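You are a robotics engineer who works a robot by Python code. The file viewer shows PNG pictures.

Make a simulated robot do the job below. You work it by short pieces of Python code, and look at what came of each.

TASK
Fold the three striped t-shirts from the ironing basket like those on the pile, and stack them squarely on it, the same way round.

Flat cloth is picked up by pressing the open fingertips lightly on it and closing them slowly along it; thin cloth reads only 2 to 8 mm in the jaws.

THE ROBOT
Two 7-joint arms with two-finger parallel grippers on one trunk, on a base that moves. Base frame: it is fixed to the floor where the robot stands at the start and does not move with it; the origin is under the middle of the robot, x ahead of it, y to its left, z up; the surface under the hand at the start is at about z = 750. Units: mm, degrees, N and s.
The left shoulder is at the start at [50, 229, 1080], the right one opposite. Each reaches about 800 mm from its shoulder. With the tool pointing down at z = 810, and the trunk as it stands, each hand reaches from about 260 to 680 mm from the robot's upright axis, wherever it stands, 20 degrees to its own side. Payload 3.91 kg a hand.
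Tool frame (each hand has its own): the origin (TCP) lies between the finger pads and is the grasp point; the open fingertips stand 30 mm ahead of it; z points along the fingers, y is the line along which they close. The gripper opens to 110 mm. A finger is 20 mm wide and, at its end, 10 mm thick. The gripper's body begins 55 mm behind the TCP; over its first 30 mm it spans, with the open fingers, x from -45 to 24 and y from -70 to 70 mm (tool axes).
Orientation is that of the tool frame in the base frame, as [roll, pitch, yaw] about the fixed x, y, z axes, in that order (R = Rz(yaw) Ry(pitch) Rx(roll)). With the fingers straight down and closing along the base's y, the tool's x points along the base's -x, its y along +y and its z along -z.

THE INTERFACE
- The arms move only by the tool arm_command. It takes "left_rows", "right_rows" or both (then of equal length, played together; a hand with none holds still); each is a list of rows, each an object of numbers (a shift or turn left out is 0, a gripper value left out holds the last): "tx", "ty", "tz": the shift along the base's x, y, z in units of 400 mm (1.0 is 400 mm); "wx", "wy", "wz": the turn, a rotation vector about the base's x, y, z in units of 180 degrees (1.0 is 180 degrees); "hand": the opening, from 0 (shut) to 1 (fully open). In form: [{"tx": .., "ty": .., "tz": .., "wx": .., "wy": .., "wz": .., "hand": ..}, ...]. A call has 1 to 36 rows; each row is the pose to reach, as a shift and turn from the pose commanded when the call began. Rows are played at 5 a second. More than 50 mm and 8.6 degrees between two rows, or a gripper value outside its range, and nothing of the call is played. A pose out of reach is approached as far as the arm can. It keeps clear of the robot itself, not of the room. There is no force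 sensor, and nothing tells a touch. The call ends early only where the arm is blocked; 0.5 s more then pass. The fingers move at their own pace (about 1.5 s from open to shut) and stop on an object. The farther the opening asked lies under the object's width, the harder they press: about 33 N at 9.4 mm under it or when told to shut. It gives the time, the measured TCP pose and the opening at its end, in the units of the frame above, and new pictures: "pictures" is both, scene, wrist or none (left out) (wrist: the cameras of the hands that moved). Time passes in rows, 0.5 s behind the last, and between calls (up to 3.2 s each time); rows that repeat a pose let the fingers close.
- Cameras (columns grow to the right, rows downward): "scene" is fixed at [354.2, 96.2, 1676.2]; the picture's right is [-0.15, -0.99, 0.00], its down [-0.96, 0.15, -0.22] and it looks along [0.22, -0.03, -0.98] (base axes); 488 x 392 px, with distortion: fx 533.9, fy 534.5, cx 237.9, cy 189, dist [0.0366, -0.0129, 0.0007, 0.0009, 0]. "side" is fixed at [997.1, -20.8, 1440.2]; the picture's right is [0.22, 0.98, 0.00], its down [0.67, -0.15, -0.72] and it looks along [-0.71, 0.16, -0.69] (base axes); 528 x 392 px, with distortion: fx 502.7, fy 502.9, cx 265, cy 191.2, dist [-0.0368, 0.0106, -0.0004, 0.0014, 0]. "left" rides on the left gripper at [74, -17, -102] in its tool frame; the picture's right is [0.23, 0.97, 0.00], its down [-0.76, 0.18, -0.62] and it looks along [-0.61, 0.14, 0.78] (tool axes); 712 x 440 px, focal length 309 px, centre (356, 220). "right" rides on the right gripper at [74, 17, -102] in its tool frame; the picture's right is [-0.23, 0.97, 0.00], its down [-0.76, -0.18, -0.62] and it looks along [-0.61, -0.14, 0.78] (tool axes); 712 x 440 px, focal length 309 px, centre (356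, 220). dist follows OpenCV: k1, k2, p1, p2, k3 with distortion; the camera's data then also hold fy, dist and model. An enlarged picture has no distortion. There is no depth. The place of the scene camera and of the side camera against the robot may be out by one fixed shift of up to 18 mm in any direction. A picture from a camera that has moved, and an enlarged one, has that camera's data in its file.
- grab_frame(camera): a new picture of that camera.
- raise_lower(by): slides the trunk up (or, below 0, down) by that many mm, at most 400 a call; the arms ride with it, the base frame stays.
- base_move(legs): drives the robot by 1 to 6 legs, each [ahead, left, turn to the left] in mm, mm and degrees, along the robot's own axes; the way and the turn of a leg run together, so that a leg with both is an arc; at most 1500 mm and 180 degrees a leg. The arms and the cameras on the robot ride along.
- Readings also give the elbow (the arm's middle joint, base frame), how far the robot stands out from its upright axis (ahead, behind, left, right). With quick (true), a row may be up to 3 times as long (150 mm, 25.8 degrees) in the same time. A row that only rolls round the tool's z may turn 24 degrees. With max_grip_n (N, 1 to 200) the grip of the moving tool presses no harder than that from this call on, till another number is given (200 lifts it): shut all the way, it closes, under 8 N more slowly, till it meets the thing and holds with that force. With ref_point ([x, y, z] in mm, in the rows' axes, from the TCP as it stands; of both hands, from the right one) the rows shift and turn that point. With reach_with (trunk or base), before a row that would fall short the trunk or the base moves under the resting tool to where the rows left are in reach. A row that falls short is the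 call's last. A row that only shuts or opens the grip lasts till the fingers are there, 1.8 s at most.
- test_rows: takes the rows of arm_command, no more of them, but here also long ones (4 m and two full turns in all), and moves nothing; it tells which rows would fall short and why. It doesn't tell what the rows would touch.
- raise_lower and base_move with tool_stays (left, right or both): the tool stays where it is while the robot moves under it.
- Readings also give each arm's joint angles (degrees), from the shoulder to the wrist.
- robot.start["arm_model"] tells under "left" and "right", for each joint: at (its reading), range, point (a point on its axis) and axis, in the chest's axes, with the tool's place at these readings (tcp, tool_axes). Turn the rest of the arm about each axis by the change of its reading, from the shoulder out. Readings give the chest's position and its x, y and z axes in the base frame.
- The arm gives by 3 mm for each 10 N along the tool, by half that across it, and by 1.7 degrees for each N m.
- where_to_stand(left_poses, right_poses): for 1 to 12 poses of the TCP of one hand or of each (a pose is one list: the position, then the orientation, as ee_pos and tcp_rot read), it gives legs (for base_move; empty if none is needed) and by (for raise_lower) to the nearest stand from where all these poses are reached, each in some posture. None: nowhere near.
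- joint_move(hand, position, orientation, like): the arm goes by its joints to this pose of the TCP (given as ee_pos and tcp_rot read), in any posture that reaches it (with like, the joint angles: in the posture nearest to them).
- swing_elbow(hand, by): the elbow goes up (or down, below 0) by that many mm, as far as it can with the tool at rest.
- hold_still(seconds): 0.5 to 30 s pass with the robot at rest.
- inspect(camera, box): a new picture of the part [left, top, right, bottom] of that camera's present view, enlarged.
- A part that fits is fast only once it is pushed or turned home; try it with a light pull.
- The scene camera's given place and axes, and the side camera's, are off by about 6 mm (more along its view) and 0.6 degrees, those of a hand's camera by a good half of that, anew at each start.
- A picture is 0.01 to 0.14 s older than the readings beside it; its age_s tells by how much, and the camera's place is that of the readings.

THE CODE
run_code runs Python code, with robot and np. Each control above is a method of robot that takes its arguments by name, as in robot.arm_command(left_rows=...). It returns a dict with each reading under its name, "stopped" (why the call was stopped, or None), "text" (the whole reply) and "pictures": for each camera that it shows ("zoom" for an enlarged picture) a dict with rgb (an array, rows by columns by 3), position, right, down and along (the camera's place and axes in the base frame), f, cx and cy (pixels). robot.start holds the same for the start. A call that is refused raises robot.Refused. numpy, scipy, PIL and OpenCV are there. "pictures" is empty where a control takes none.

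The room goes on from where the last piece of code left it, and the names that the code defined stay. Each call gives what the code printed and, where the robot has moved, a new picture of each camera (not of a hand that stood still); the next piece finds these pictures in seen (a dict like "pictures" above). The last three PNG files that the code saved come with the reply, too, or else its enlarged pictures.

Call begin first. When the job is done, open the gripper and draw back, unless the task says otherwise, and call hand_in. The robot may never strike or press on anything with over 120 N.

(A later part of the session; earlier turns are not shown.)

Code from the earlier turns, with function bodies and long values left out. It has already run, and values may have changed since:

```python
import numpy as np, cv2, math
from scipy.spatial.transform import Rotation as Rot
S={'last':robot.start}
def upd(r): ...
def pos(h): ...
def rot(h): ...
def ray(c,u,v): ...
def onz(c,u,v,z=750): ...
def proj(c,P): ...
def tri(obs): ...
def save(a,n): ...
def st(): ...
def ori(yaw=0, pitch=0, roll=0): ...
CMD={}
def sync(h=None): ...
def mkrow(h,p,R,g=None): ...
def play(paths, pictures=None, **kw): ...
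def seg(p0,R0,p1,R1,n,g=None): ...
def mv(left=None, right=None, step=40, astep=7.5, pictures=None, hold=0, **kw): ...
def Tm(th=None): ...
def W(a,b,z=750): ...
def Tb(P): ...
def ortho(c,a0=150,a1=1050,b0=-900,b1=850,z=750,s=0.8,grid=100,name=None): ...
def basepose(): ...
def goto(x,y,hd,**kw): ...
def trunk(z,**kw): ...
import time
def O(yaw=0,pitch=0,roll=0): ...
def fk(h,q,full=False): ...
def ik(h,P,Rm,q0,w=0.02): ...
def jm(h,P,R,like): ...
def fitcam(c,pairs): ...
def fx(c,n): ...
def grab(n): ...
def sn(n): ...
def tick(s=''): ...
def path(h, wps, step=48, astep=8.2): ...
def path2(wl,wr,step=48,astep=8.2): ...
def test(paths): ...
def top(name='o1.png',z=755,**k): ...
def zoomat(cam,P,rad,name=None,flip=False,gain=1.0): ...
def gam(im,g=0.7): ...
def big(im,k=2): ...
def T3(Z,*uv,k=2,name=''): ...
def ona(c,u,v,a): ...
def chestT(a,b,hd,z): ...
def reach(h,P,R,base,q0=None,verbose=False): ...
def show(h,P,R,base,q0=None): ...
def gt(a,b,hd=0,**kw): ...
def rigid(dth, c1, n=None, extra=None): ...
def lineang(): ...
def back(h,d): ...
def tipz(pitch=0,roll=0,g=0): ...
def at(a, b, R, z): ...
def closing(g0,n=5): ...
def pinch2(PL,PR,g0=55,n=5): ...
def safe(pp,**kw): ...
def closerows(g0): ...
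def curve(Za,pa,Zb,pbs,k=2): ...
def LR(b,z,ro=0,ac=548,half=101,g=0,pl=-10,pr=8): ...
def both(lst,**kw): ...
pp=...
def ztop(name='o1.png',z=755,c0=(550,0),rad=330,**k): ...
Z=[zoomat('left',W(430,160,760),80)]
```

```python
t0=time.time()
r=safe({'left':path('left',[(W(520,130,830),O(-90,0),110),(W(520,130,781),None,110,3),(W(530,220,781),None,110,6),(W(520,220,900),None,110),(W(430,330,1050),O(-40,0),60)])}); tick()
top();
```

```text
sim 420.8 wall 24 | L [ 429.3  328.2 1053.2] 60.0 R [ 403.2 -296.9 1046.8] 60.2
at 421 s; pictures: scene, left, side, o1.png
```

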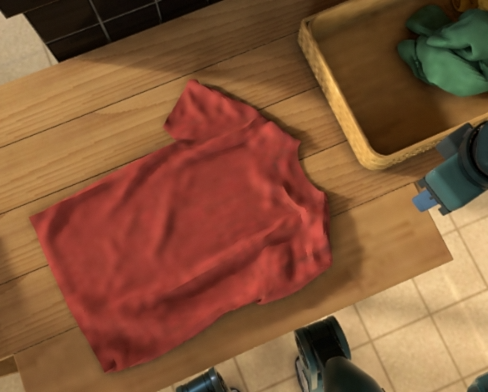

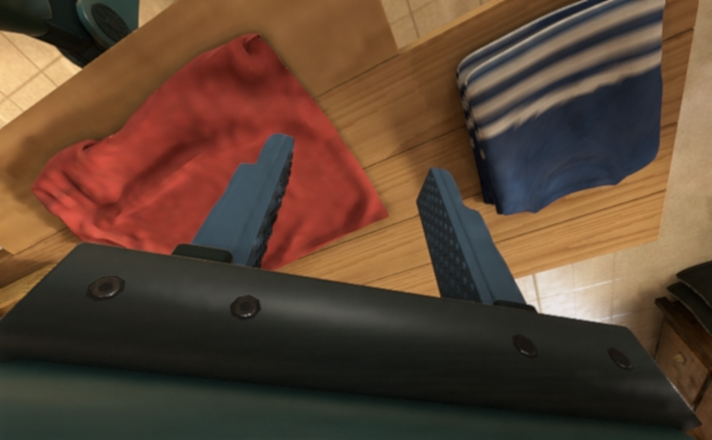

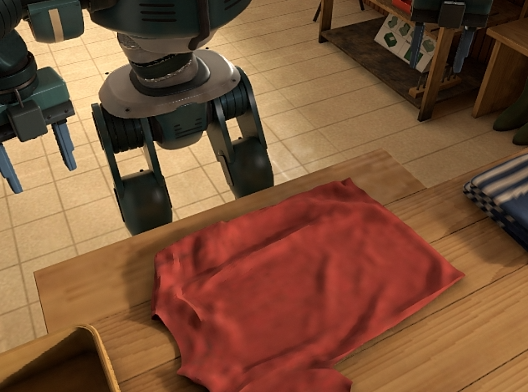

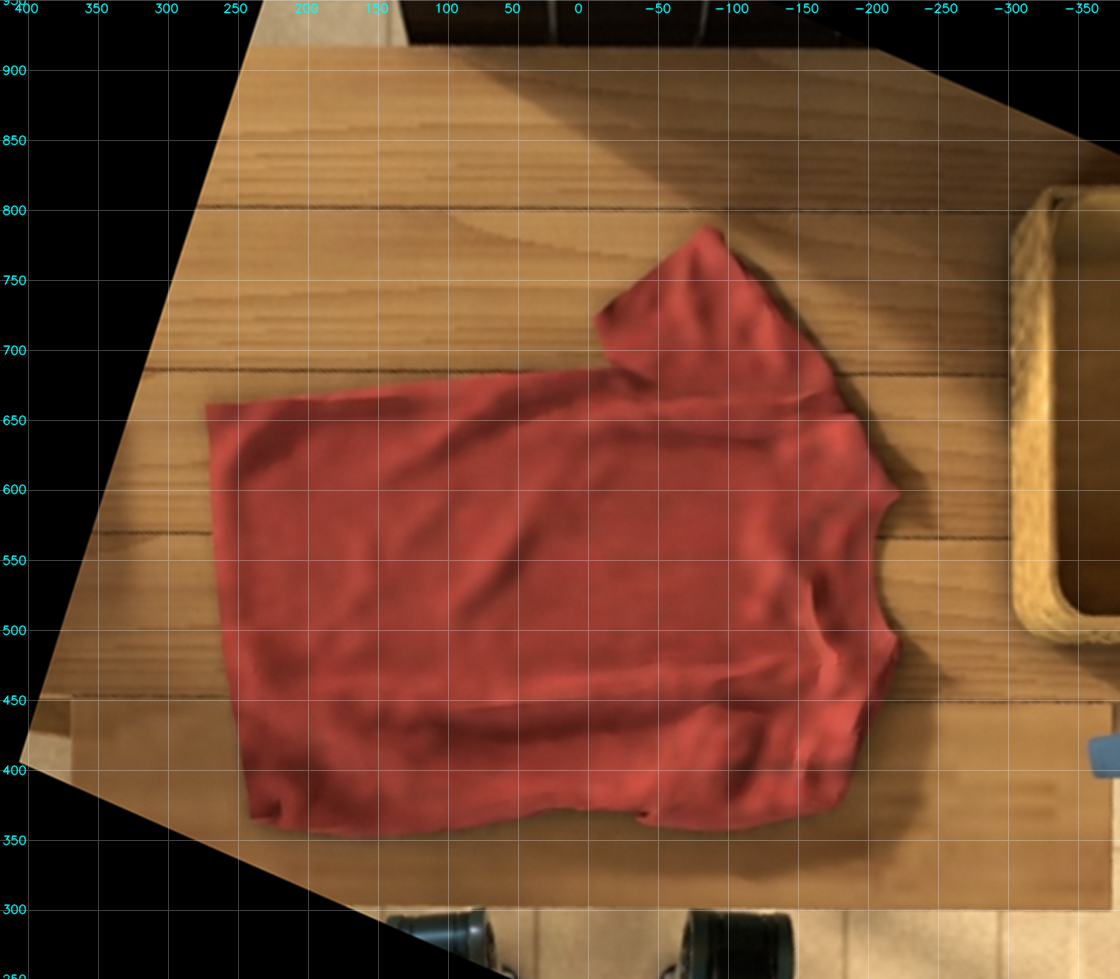

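```python
t0=time.time()
gt(85,-165,0); tick()
RL,RR=O(-152,-15),O(-18,0)
def edgegrip(a,b,inward,bite,g,R,z):
    # fingertip middle for an edge point (a,b): the inner finger lands 'bite' mm inside the edge
    n=np.array([np.cos(np.radians(inward)),np.sin(np.radians(inward))]); c=np.array([a,b])+n*(bite-g/2)
    return at(c[0],c[1],R,z)
PLg=edgegrip(686,-172,118,22,36,RL,tipz(15)-1); PRg=edgegrip(402,-190,72,22,36,RR,779)
pp=path2([(W(600,-60,980),O(-120,-5),36),(PLg+[0,0,80],RL,36),(PLg+[0,0,22],RL,36,3)],[(W(400,-300,980),O(0,0),36),(PRg+[0,0,80],RR,36),(PRg+[0,0,22],RR,36,3)])
r=safe(pp,pictures='wrist'); tick()
```

```text
base [ 121.5 -142.8   15. ] table [  80.4 -169.4]
 sim 422.7 wall 3 | L [ 431.8  157.5 1051.6] 60.0 R [ 401.5 -466.5 1047.3] 60.2
 sim 427.2 wall 13 | L [ 675.5 -169.4  803.9] 35.8 R [ 403.1 -186.9  800.7] 35.9
at 427 s; pictures: scene, right, left, side
```

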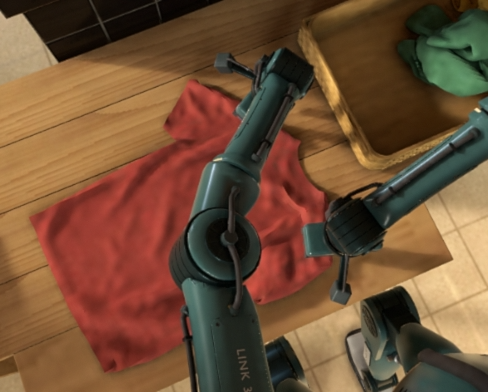

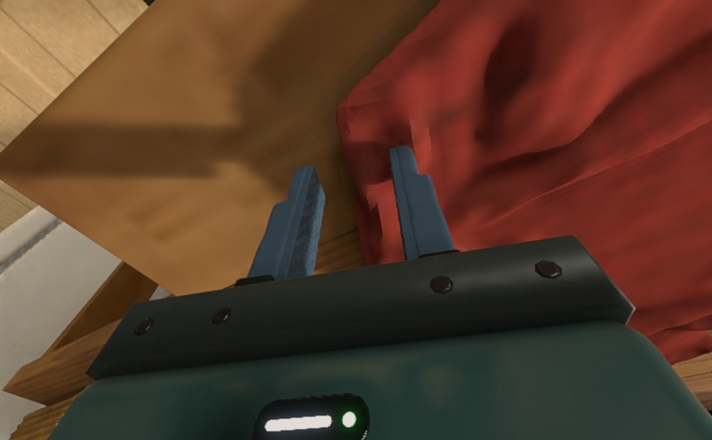

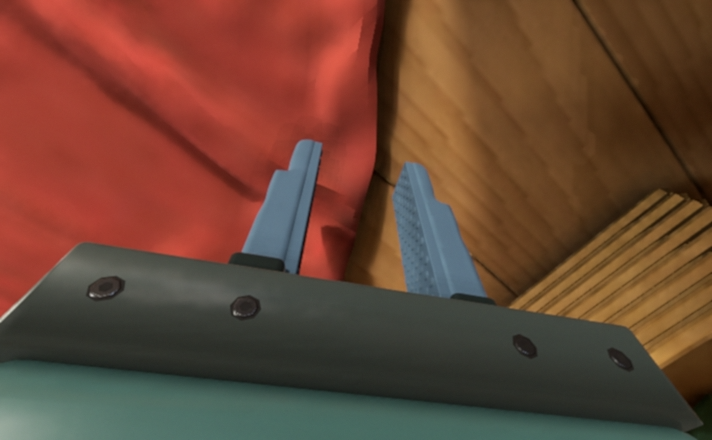

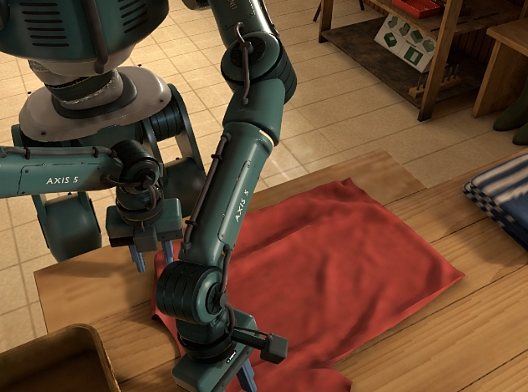

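```python
t0=time.time()
r=safe(path2([(PLg,None,36,2),(None,None,0)],[(PRg+[0,0,8],None,36,2),(None,None,0)]),pictures='wrist'); tick()
save(np.hstack([r['pictures']['left']['rgb'],r['pictures']['right']['rgb']]),'a.png')
def LR(b,z,ro=0,ac=540,half=137,g=0,pl=-15,pr=0,bias=20):
    Rb=Rot.from_rotvec(W(1,0,0)*np.radians(ro))
    return (W(ac+half,b,z),Rot.from_rotvec(W(1,0,0)*np.radians(ro*0.5))*O(-180+bias,pl),g),(W(ac-half,b,z),Rb*O(-bias,pr),g)
r=safe(both([LR(-150,900),LR(-90,1120)],step=45)); tick()
trunk(1260); tick()
```

```text
sim 428.9 wall 19 | L [ 678.9 -169.4  782.8] 2.4 R [ 402.7 -186.1  786.7] 2.0
 sim 431.3 wall 42 | L [ 678.2  -88.4 1118.8] 2.4 R [ 400.6  -89.7 1119.6] 2.0
 sim 433.2 wall 60 | L [ 679.3  -88.  1212.5] 2.4 R [ 399.4  -91.1 1213.7] 2.0
at 433 s; pictures: scene, right, left, side, a.png
```

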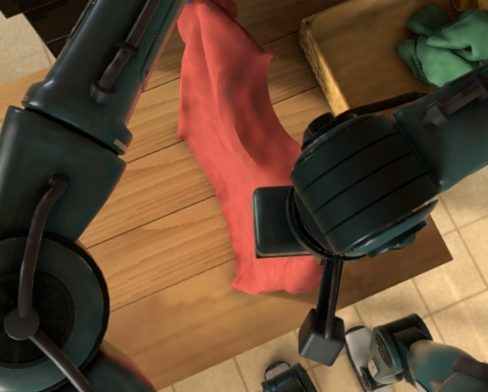

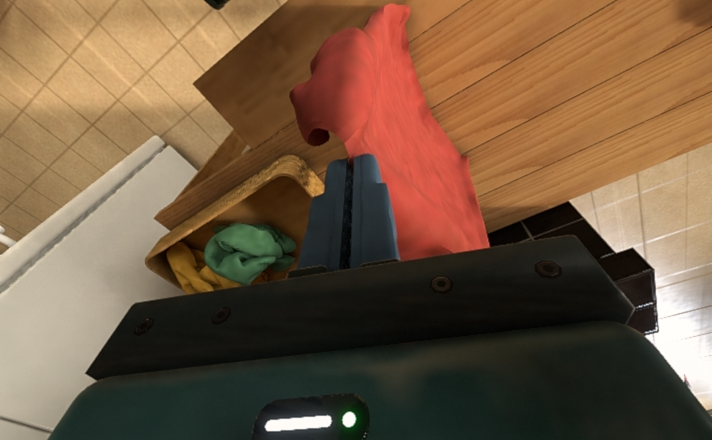

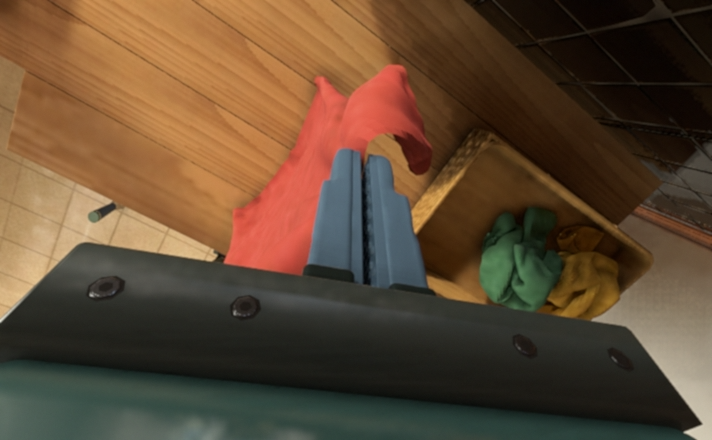

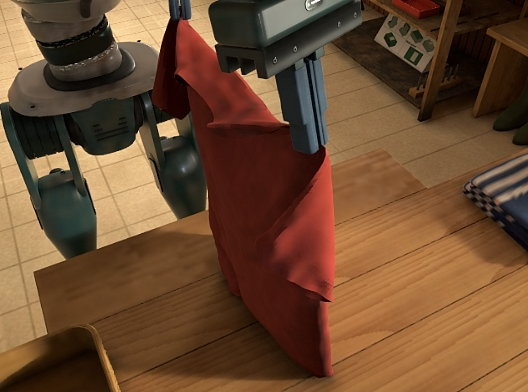

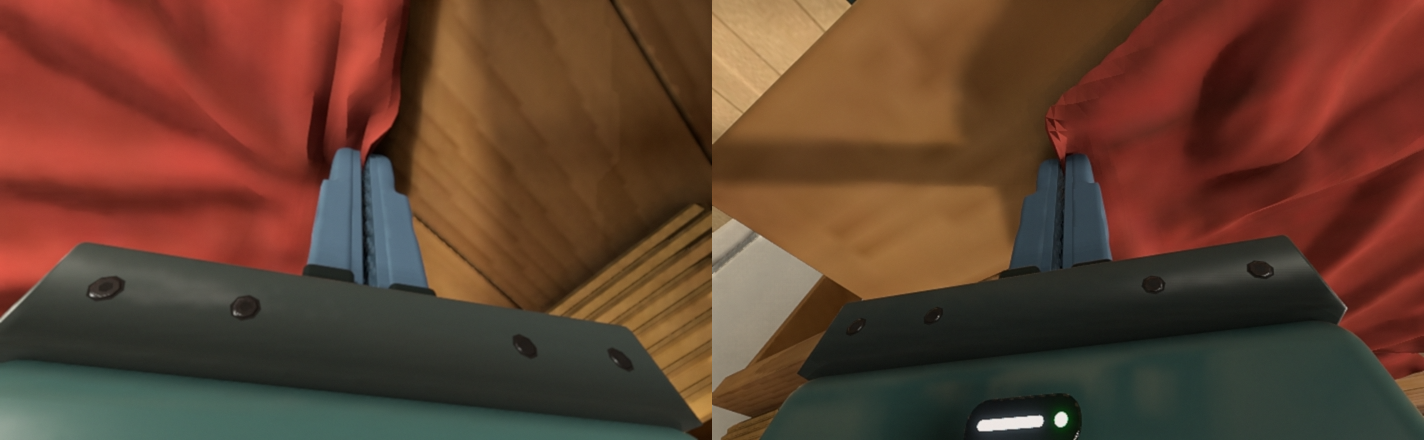

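```python
t0=time.time()
r=safe(both([LR(-90,1245)],step=45)); tick()
gt(82,255,0); tick()
b0=Tb(CMD['left'][0])[1]; print(b0)
r=safe(both([LR(350,1228),LR(350,1228),LR(350,1228)],step=15)); tick()
save(grab('side')['rgb'],'a.png')
seq=[LR(305,1215),LR(240,1180),LR(195,1140)]
pp={'left':[s[0] for s in seq],'right':[s[1] for s in seq]}
r=safe(pp,quick=True); tick()
```

```text
sim 434.7 wall 18 | L [ 675.5  -89.9 1245.9] 2.4 R [ 403.4  -87.8 1245.6] 2.0
base [ 14.1 264.2  15.4] table [ 82.  251.5]
 sim 439.2 wall 115 | L [ 673.1  331.7 1246.6] 2.4 R [ 400.6  331.8 1246.7] 2.0
331.69532653122076
 sim 440.8 wall 151 | L [ 678.5  349.3 1228.4] 2.4 R [ 402.4  350.9 1226.9] 2.0
 sim 442.9 wall 191 | L [ 674.7  193.3 1140.8] 2.4 R [ 404.3  197.9 1136.7] 2.0
at 443 s; pictures: scene, right, left, side, a.png
```

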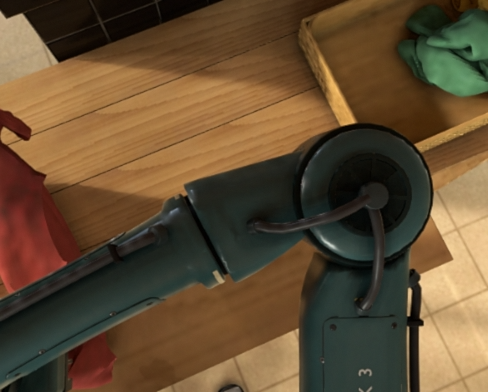

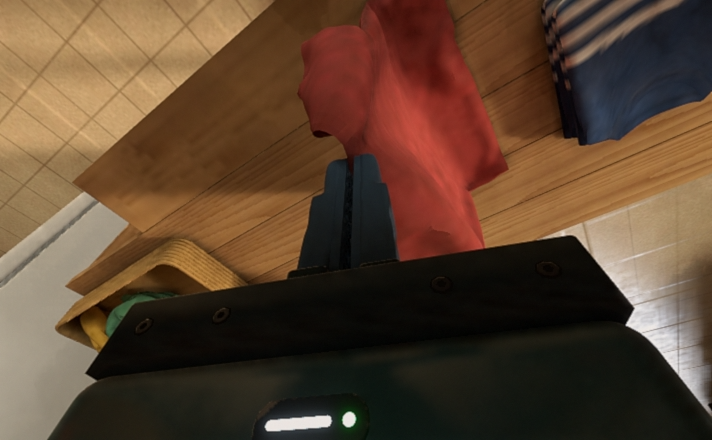

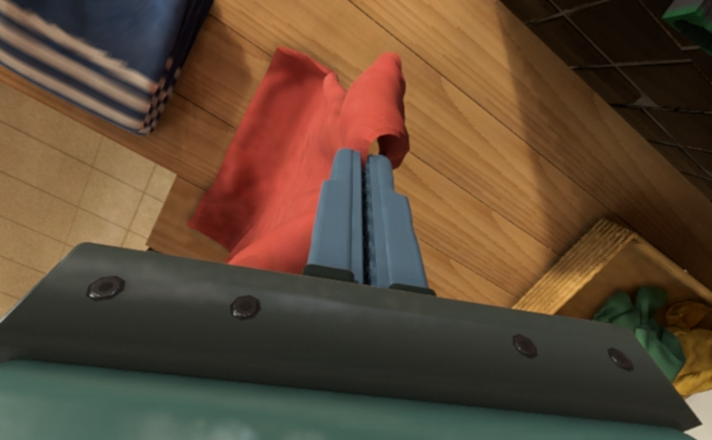

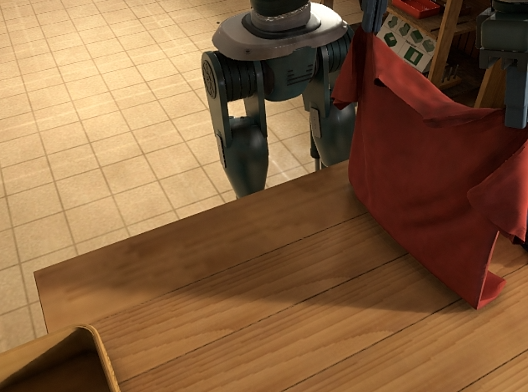

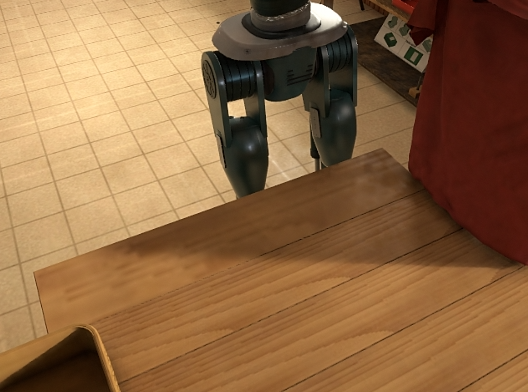

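```python
t0=time.time()
gt(82,95,0,tool_stays='both'); tick()
r=safe(both([LR(110,1100,10),LR(45,1050,12)],step=40)); tick()
trunk(1190); tick()
gt(82,-60,0,tool_stays='both'); tick()
r=safe(both([LR(-20,965,15),LR(-85,905,20)],step=35)); tick()
```

```text
base [ 56.7 113.7  14.9] table [84.2 95.2]
 sim 450.4 wall 100 | L [ 675.   194.2 1140.4] 2.4 R [ 406.9  199.  1135.5] 2.0
 sim 453.0 wall 140 | L [ 677.3   43.4 1051.2] 2.4 R [ 399.3   44.  1052.1] 2.0
 sim 454.6 wall 173 | L [677.5  42.4 981.4] 2.4 R [400.8  43.9 981.1] 2.0
base [ 91.1 -42.5  14.9] table [ 77.  -64.6]
 sim 458.5 wall 244 | L [677.7  34.5 980.3] 2.4 R [400.3  38.  982.6] 2.0
 sim 460.5 wall 271 | L [677.7 -84.5 904.5] 2.4 R [405.9 -85.9 902.6] 2.0
at 461 s; pictures: scene, right, left, side
```

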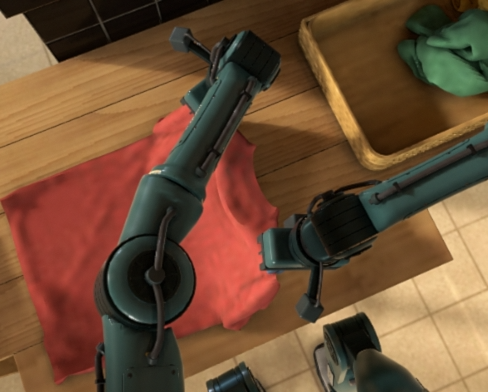

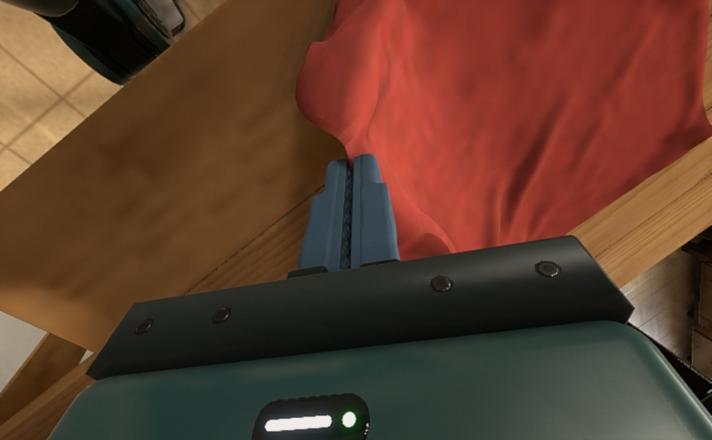

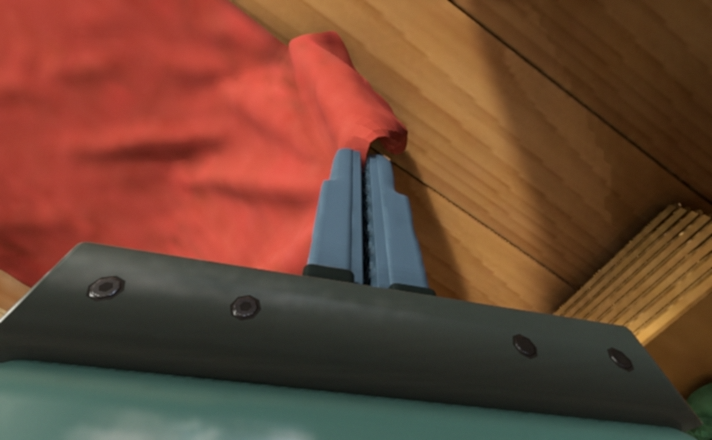

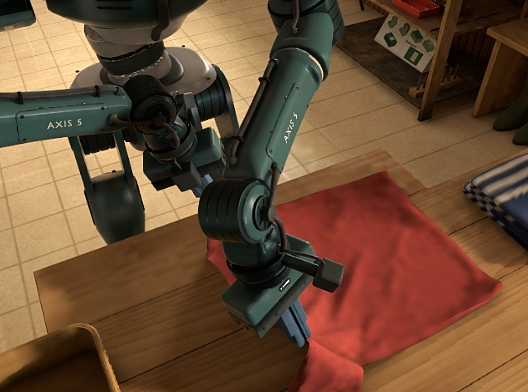

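```python
Z=[zoomat('side',W(680,-40,810),110),zoomat('left',W(700,-60,810),110),zoomat('right',W(370,-60,810),110),zoomat('scene',W(370,-60,810),110)]
save(np.hstack([gam(big(Z[0]['rgb'],1.5)),gam(big(Z[3]['rgb'],1.5))]),'a.png');save(np.hstack([gam(Z[1]['rgb']),gam(Z[2]['rgb'])]),'b.png')
```

```text
Traceback (most recent call last):
  File "code81", line 3, in <module>
    save(np.hstack([gam(big(Z[0]['rgb'],1.5)),gam(big(Z[3]['rgb'],1.5))]),'a.png');save(np.hstack([gam(Z[1]['rgb']),gam(Z[2]['rgb'])]),'b.png')
         ~~~~~~~~~^^^^^^^^^^^^^^^^^^^^^^^^^^^^^^^^^^^^^^^^^^^^^^^^^^^^^^^
ValueError: all the input array dimensions except for the concatenation axis must match exactly, but along dimension 0, the array at index 0 has size 590 and the array at index 1 has size 588
at 461 s; pictures: 401_zoom.png, 403_zoom.png, 405_zoom.png
```

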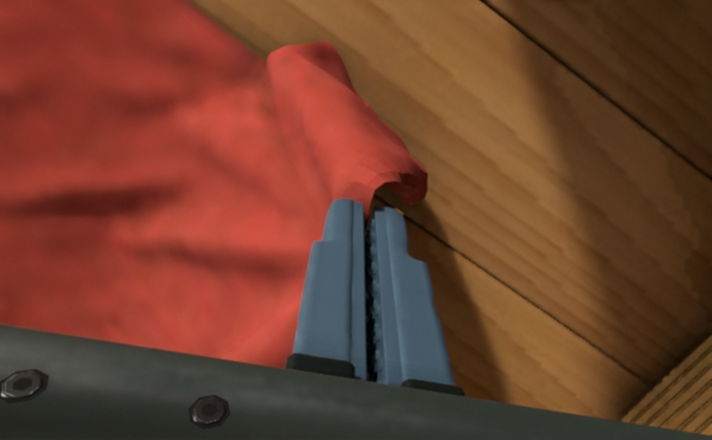

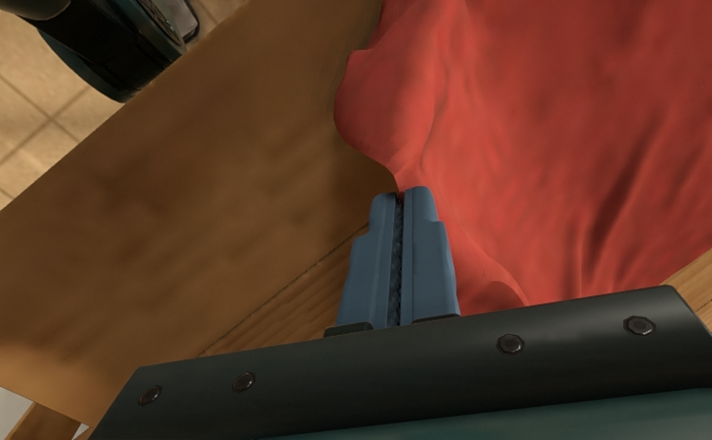

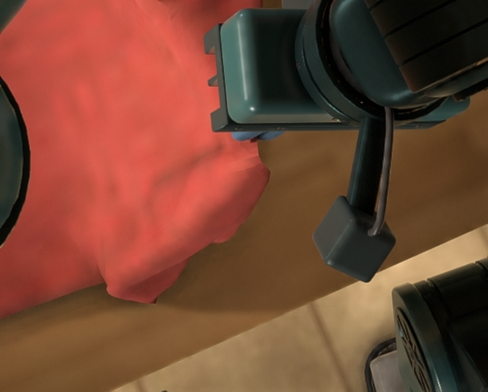

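```python
t0=time.time()
r=safe(both([LR(-90,885,20,half=128),LR(-95,865,15,half=98),LR(-105,830,10,half=88)],step=18),pictures='wrist'); tick()
save(np.hstack([r['pictures']['left']['rgb'],r['pictures']['right']['rgb']]),'a.png')
r=safe(both([LR(-118,802,5,half=105),LR(-122,795,0,half=137),LR(-105,790,0,half=137)],step=18),pictures='wrist'); tick()
save(np.hstack([r['pictures']['left']['rgb'],r['pictures']['right']['rgb']]),'b.png')
def park(g=24):
    pp=path2([(None,None,g),(back('left',70),None,g),(W(560,Tb(pos('left'))[1]+120,1000),O(-120,0),40),(W(430,Tb([*basepose()[:2],0])[1]+330,1050),O(-40,0),60)],
         [(None,None,g),(back('right',70),None,g),(W(420,Tb(pos('right'))[1]-130,1000),O(0,0),40),(W(400,Tb([*basepose()[:2],0])[1]-300,1050),O(10,0),60)])
    return safe(pp)
park(); tick()
gt(85,30,0); tick(); top();
```

```text
sim 464.1 wall 49 | L [ 626.7 -102.9  830.6] 2.4 R [ 452.8 -103.5  830.5] 2.0
Traceback (most recent call last):
  File "code82", line 5, in <module>
    r=safe(both([LR(-118,802,5,half=105),LR(-122,795,0,half=137),LR(-105,790,0,half=137)],step=18),pictures='wrist'); tick()
  File "code52", line 6, in safe
    if 'short' in tx: raise RuntimeError('NOT PLAYED: '+tx)
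                      ^^^^^^^^^^^^^^^^^^^^^^^^^^^^^^^^^^^^^
RuntimeError: NOT PLAYED: left hand would fall short: row 4 (row 4: joint 2 at its end (1 is at the shoulder); short by 13.0 mm and 1.0 degrees; the last pose is in reach with the trunk moved by -50.0 mm; with reach_with the robot looks for a place from which the rows are in reach)
at 464 s; pictures: scene, right, left, side, a.png
```

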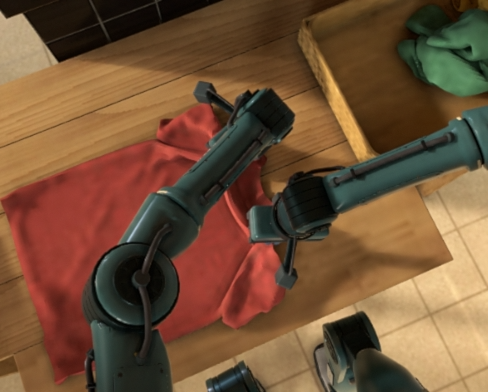

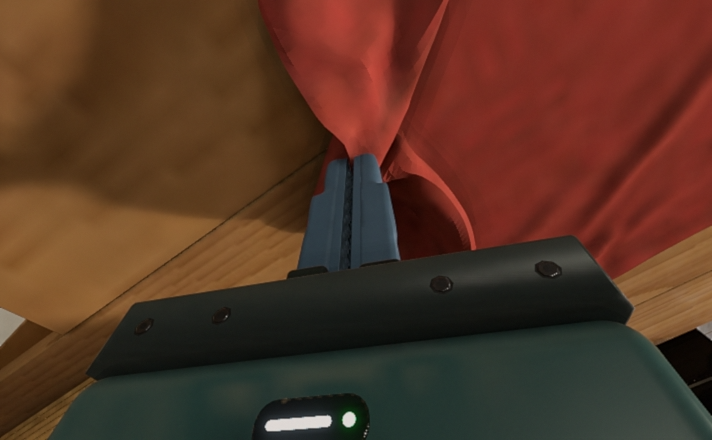

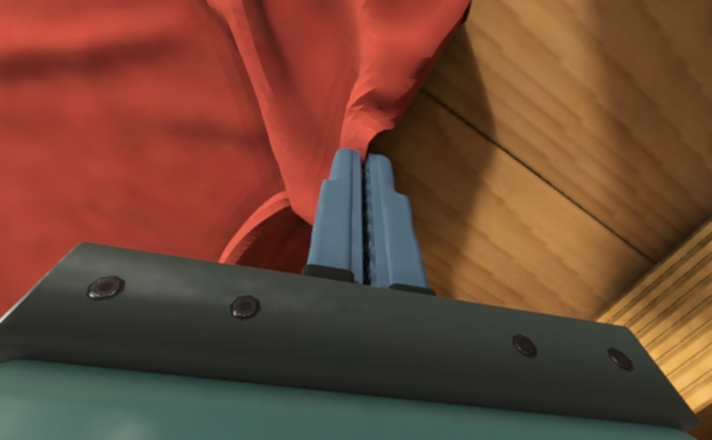

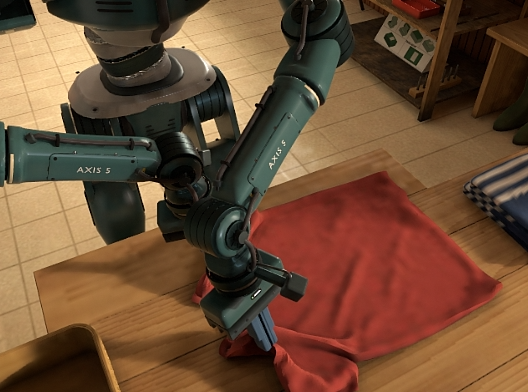

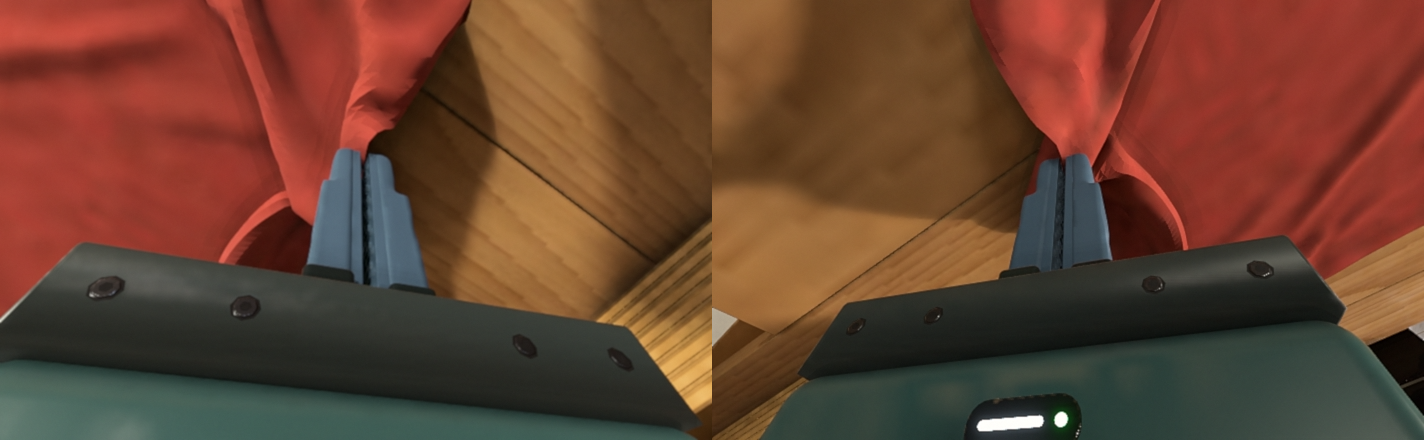

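```python
t0=time.time()
trunk(1160); gt(84,-105,0); tick()
r=safe(both([LR(-145,798,0,half=115),LR(-150,795,0,half=138),LR(-130,790,0,half=138)],step=18),pictures='wrist'); tick()
save(np.hstack([r['pictures']['left']['rgb'],r['pictures']['right']['rgb']]),'b.png')
def park(g=24):
    pp=path2([(None,None,g),(back('left',70),None,g),(W(560,Tb(pos('left'))[1]+120,1000),O(-120,0),40),(W(430,Tb([*basepose()[:2],0])[1]+330,1050),O(-40,0),60)],
         [(None,None,g),(back('right',70),None,g),(W(420,Tb(pos('right'))[1]-130,1000),O(0,0),40),(W(400,Tb([*basepose()[:2],0])[1]-300,1050),O(10,0),60)])
    return safe(pp)
park(); tick()
gt(85,30,0); tick(); top();
```

```text
base [112.1 -78.6  14.4] table [  87.9 -104.9]
 sim 466.4 wall 39 | L [ 635.1 -142.5  798.7] 2.4 R [ 459.2 -144.8  799.4] 2.0
 sim 468.0 wall 73 | L [ 675.9 -130.   791.2] 2.4 R [ 402.3 -128.9  790.8] 2.0
 sim 473.5 wall 110 | L [ 425.8  225.2 1052.4] 60.5 R [ 399.8 -402.1 1050.9] 59.8
base [73.7 50.3 15.3] table [84.2 29.5]
 sim 475.6 wall 114 | L [ 420.   362.8 1051.5] 60.5 R [ 398.6 -266.1 1049.3] 59.8
at 476 s; pictures: scene, right, left, side, b.png, o1.png
```

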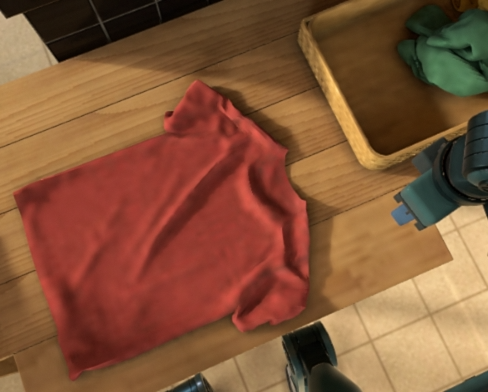

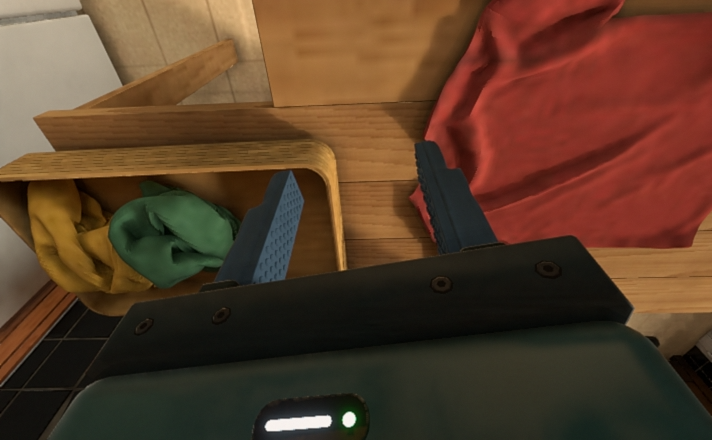

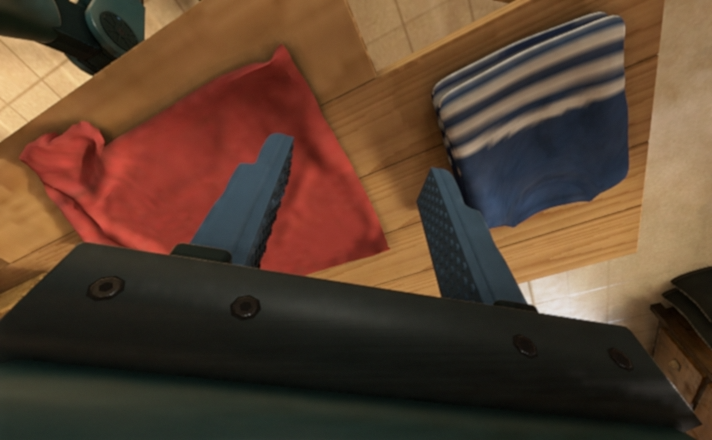

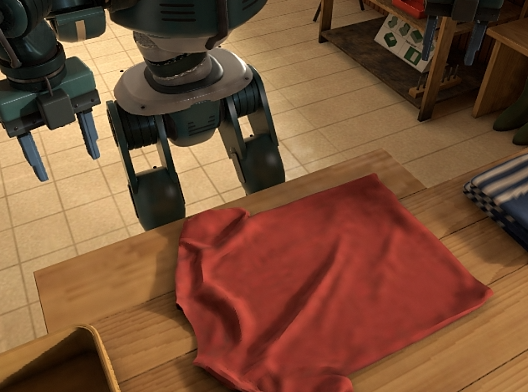

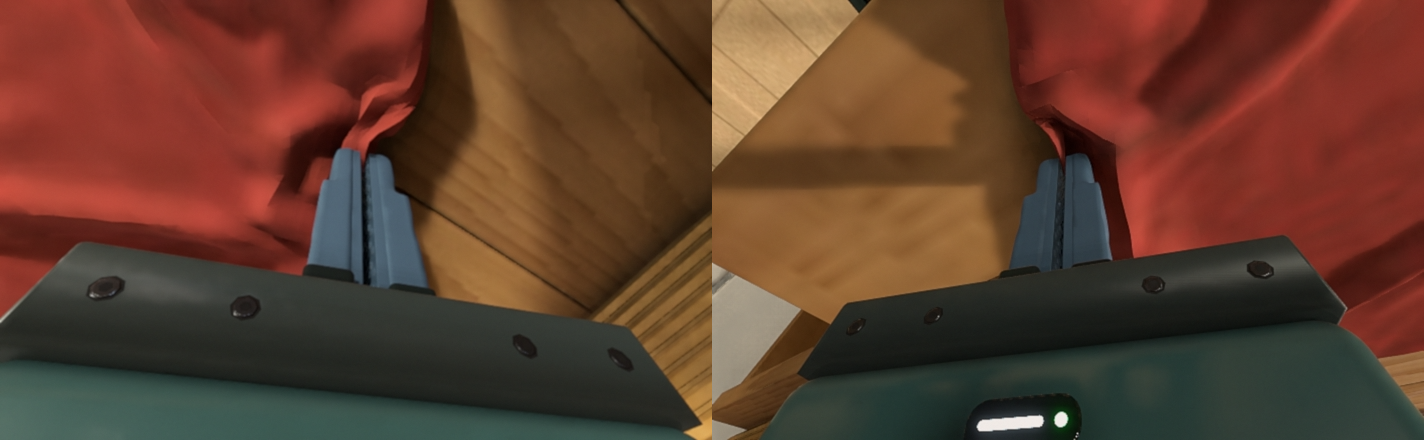

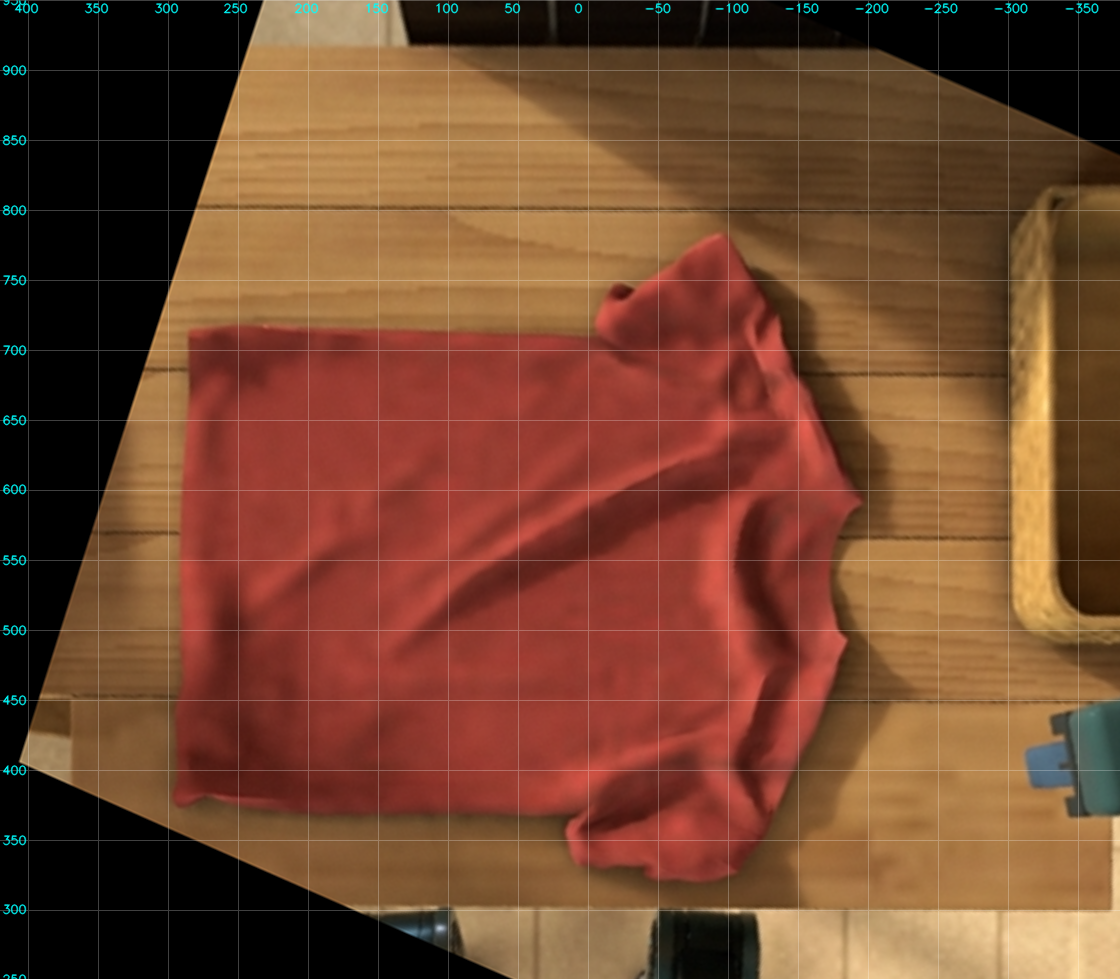

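```python
t0=time.time()
gt(25,80,0); tick()
RL,RR=O(-90,0),O(90,0)
PLg=edgegrip(376,262,0,24,40,RL,779); PRg=edgegrip(322,-72,0,26,42,RR,779)
pp=path2([(PLg+[0,0,100],RL,40),(PLg+[0,0,25],RL,40,3)],[(PRg+[0,0,100],RR,42),(PRg+[0,0,35],RR,42,3)])
r=safe(pp,pictures='wrist'); tick()
```

```text
base [ 1.8 83.5 14.7] table [23.4 80.2]
 sim 477.0 wall 3 | L [ 361.9  412.5 1051.2] 60.5 R [ 338.6 -215.6 1050.3] 59.8
 sim 480.7 wall 10 | L [377.8 262.2 804.8] 40.4 R [326.3 -72.  814.7] 42.0
at 481 s; pictures: scene, right, left, side
```

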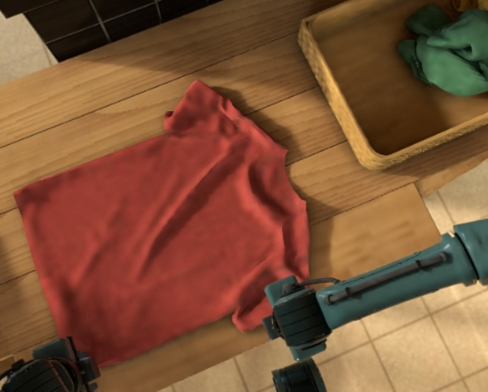

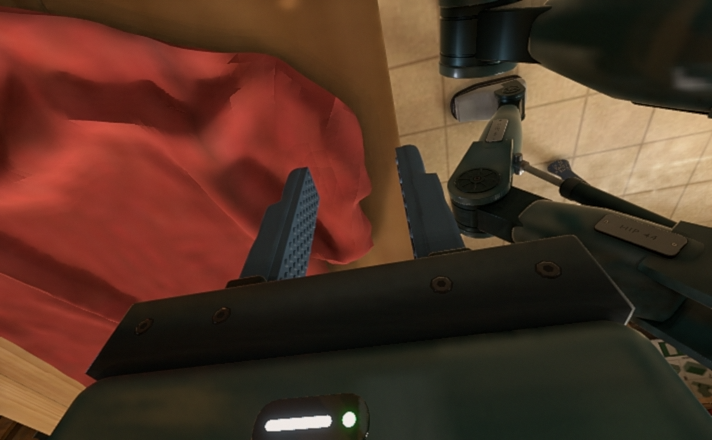

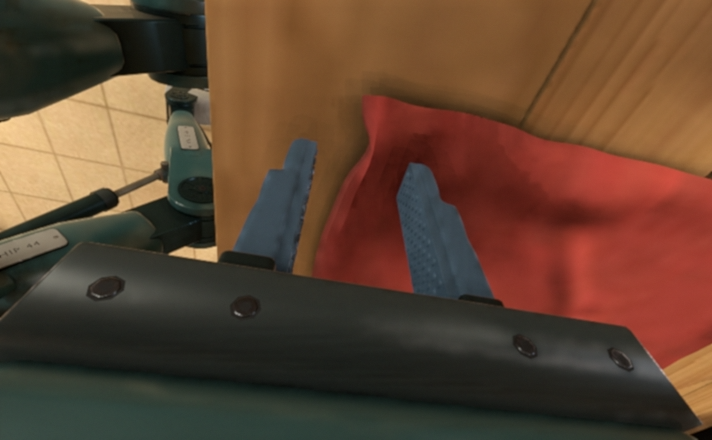

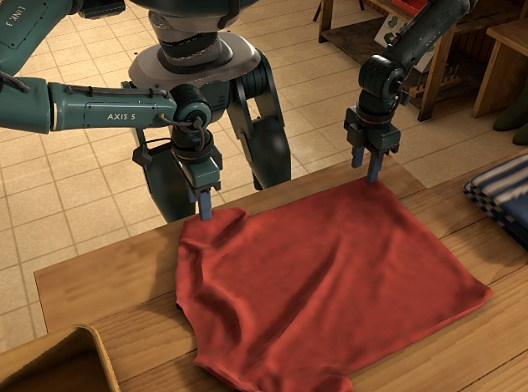

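```python
t0=time.time()
def Rb(th): return Rot.from_rotvec(W(0,1,0)*np.radians(th))
def Ra(th): return Rot.from_rotvec(W(1,0,0)*np.radians(th))
def tip2tcp(P,R): return np.array(P,float)-R.apply([0,0,30])
def sweepclose(P,R,g,inward,n=4):
    nv=W(np.cos(np.radians(inward)),np.sin(np.radians(inward)),0)
    return [(P+nv*(g/2-2)*t,R,g*(1-t)) for t in np.arange(1,n+1)/n]+[(P+nv*(g/2-2),R,0)]*2
PLg=PLg+W(3,0,0); PRg=PRg+W(2,0,0)
pp=path2([(PLg,None,40,3)],[(PRg,None,42,3)])
pp['left']+=sweepclose(PLg,RL,40,0); pp['right']+=sweepclose(PRg,RR,42,0)
r=safe(pp,pictures='wrist'); tick()
save(np.hstack([r['pictures']['left']['rgb'],r['pictures']['right']['rgb']]),'a.png')
def arc(a0,a1,b0,b1,h,z0,z1,R0,th1,n=12,axis=Rb):
    out=[]
    for t in np.arange(1,n+1)/n:
        s=(1-np.cos(np.pi*t))/2; R=axis(th1*t)*R0
        out.append((tip2tcp(W(a0+(a1-a0)*s,b0+(b1-b0)*s,z0+(z1-z0)*s+h*np.sin(np.pi*t)),R),R,0))
    return out
aL=Tb(CMD['left'][0])[0]; aR=Tb(CMD['right'][0])[0]; print(aL,aR)
pp={'left':arc(aL,2*442-aL+5,262,264,42,752,770,RL,40),'right':arc(aR,2*442-aR,-72,-74,80,752,775,RR,40)}
r=safe(pp); tick()
```

```text
sim 482.7 wall 33 | L [398.8 261.2 782.6] 3.1 R [345.7 -72.1 783.3] 4.2
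401.00000000000006 348.0
Traceback (most recent call last):
  File "code85", line 22, in <module>
    r=safe(pp); tick()
  File "code52", line 6, in safe
    if 'short' in tx: raise RuntimeError('NOT PLAYED: '+tx)
                      ^^^^^^^^^^^^^^^^^^^^^^^^^^^^^^^^^^^^^
RuntimeError: NOT PLAYED: right hand would fall short: row 11, 12 (row 11: the arm is stretched; short by 11.0 mm and 2.0 degrees; no clear posture reaches the last pose from here; it does with the base 100.0 mm ahead and 0.0 to the left; it does with the tool turned by [8.0, -29.0, 0.0] degrees about the base axes; with reach_with the robot looks for a place from which the rows are in reach)
at 483 s; pictures: scene, right, left, side, a.png
```

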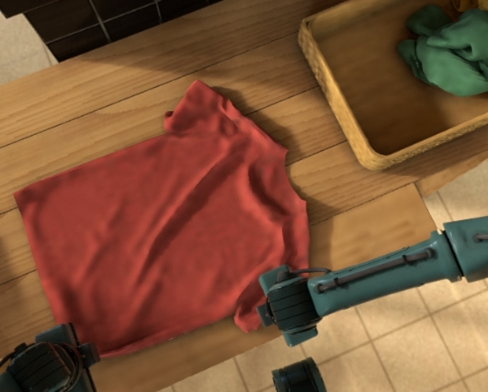

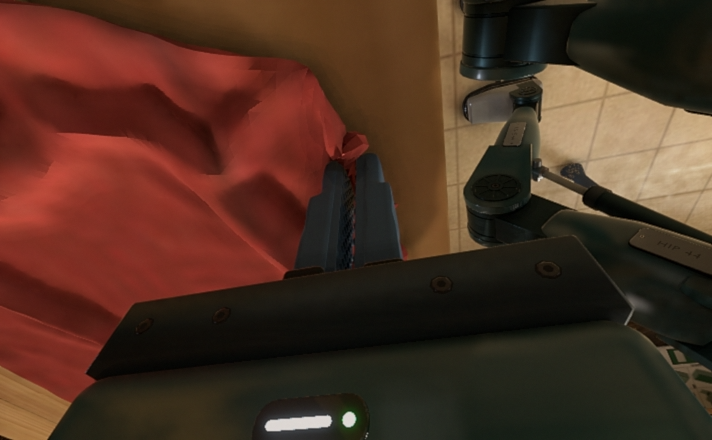

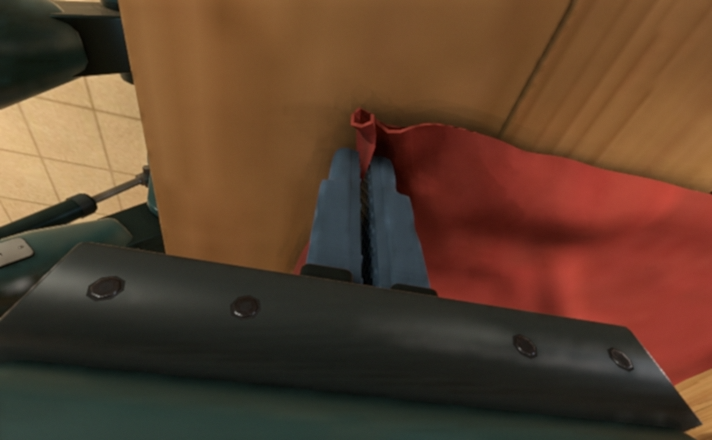

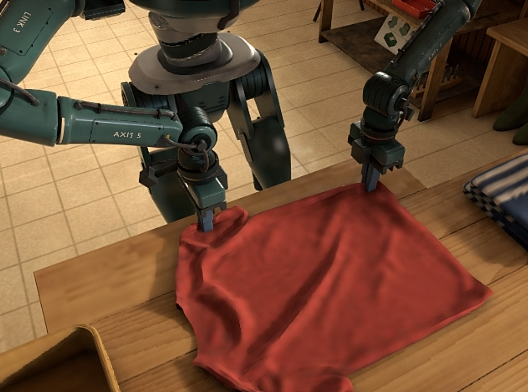

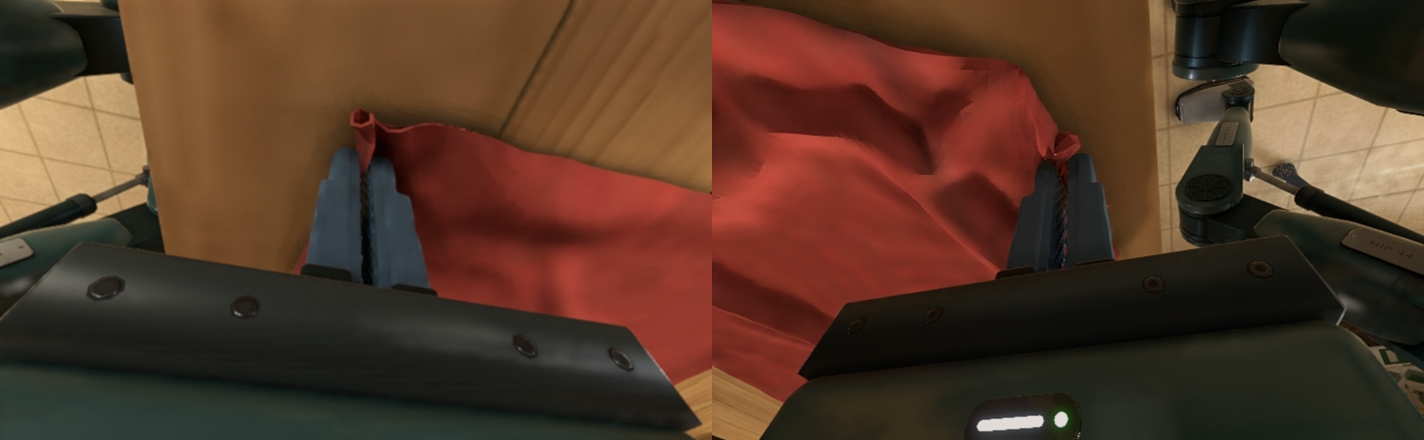

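```python
t0=time.time()
pp={'left':arc(aL,482,262,264,36,752,771,RL,40),'right':arc(aR,532,-72,-74,78,752,775,RR,22)}
r=safe(pp); tick(); top();
```

```text
sim 485.7 wall 42 | L [499.1 263.7 795.2] 3.2 R [542.9 -75.4 804.2] 4.0
at 486 s; pictures: scene, right, left, side, o1.png
```

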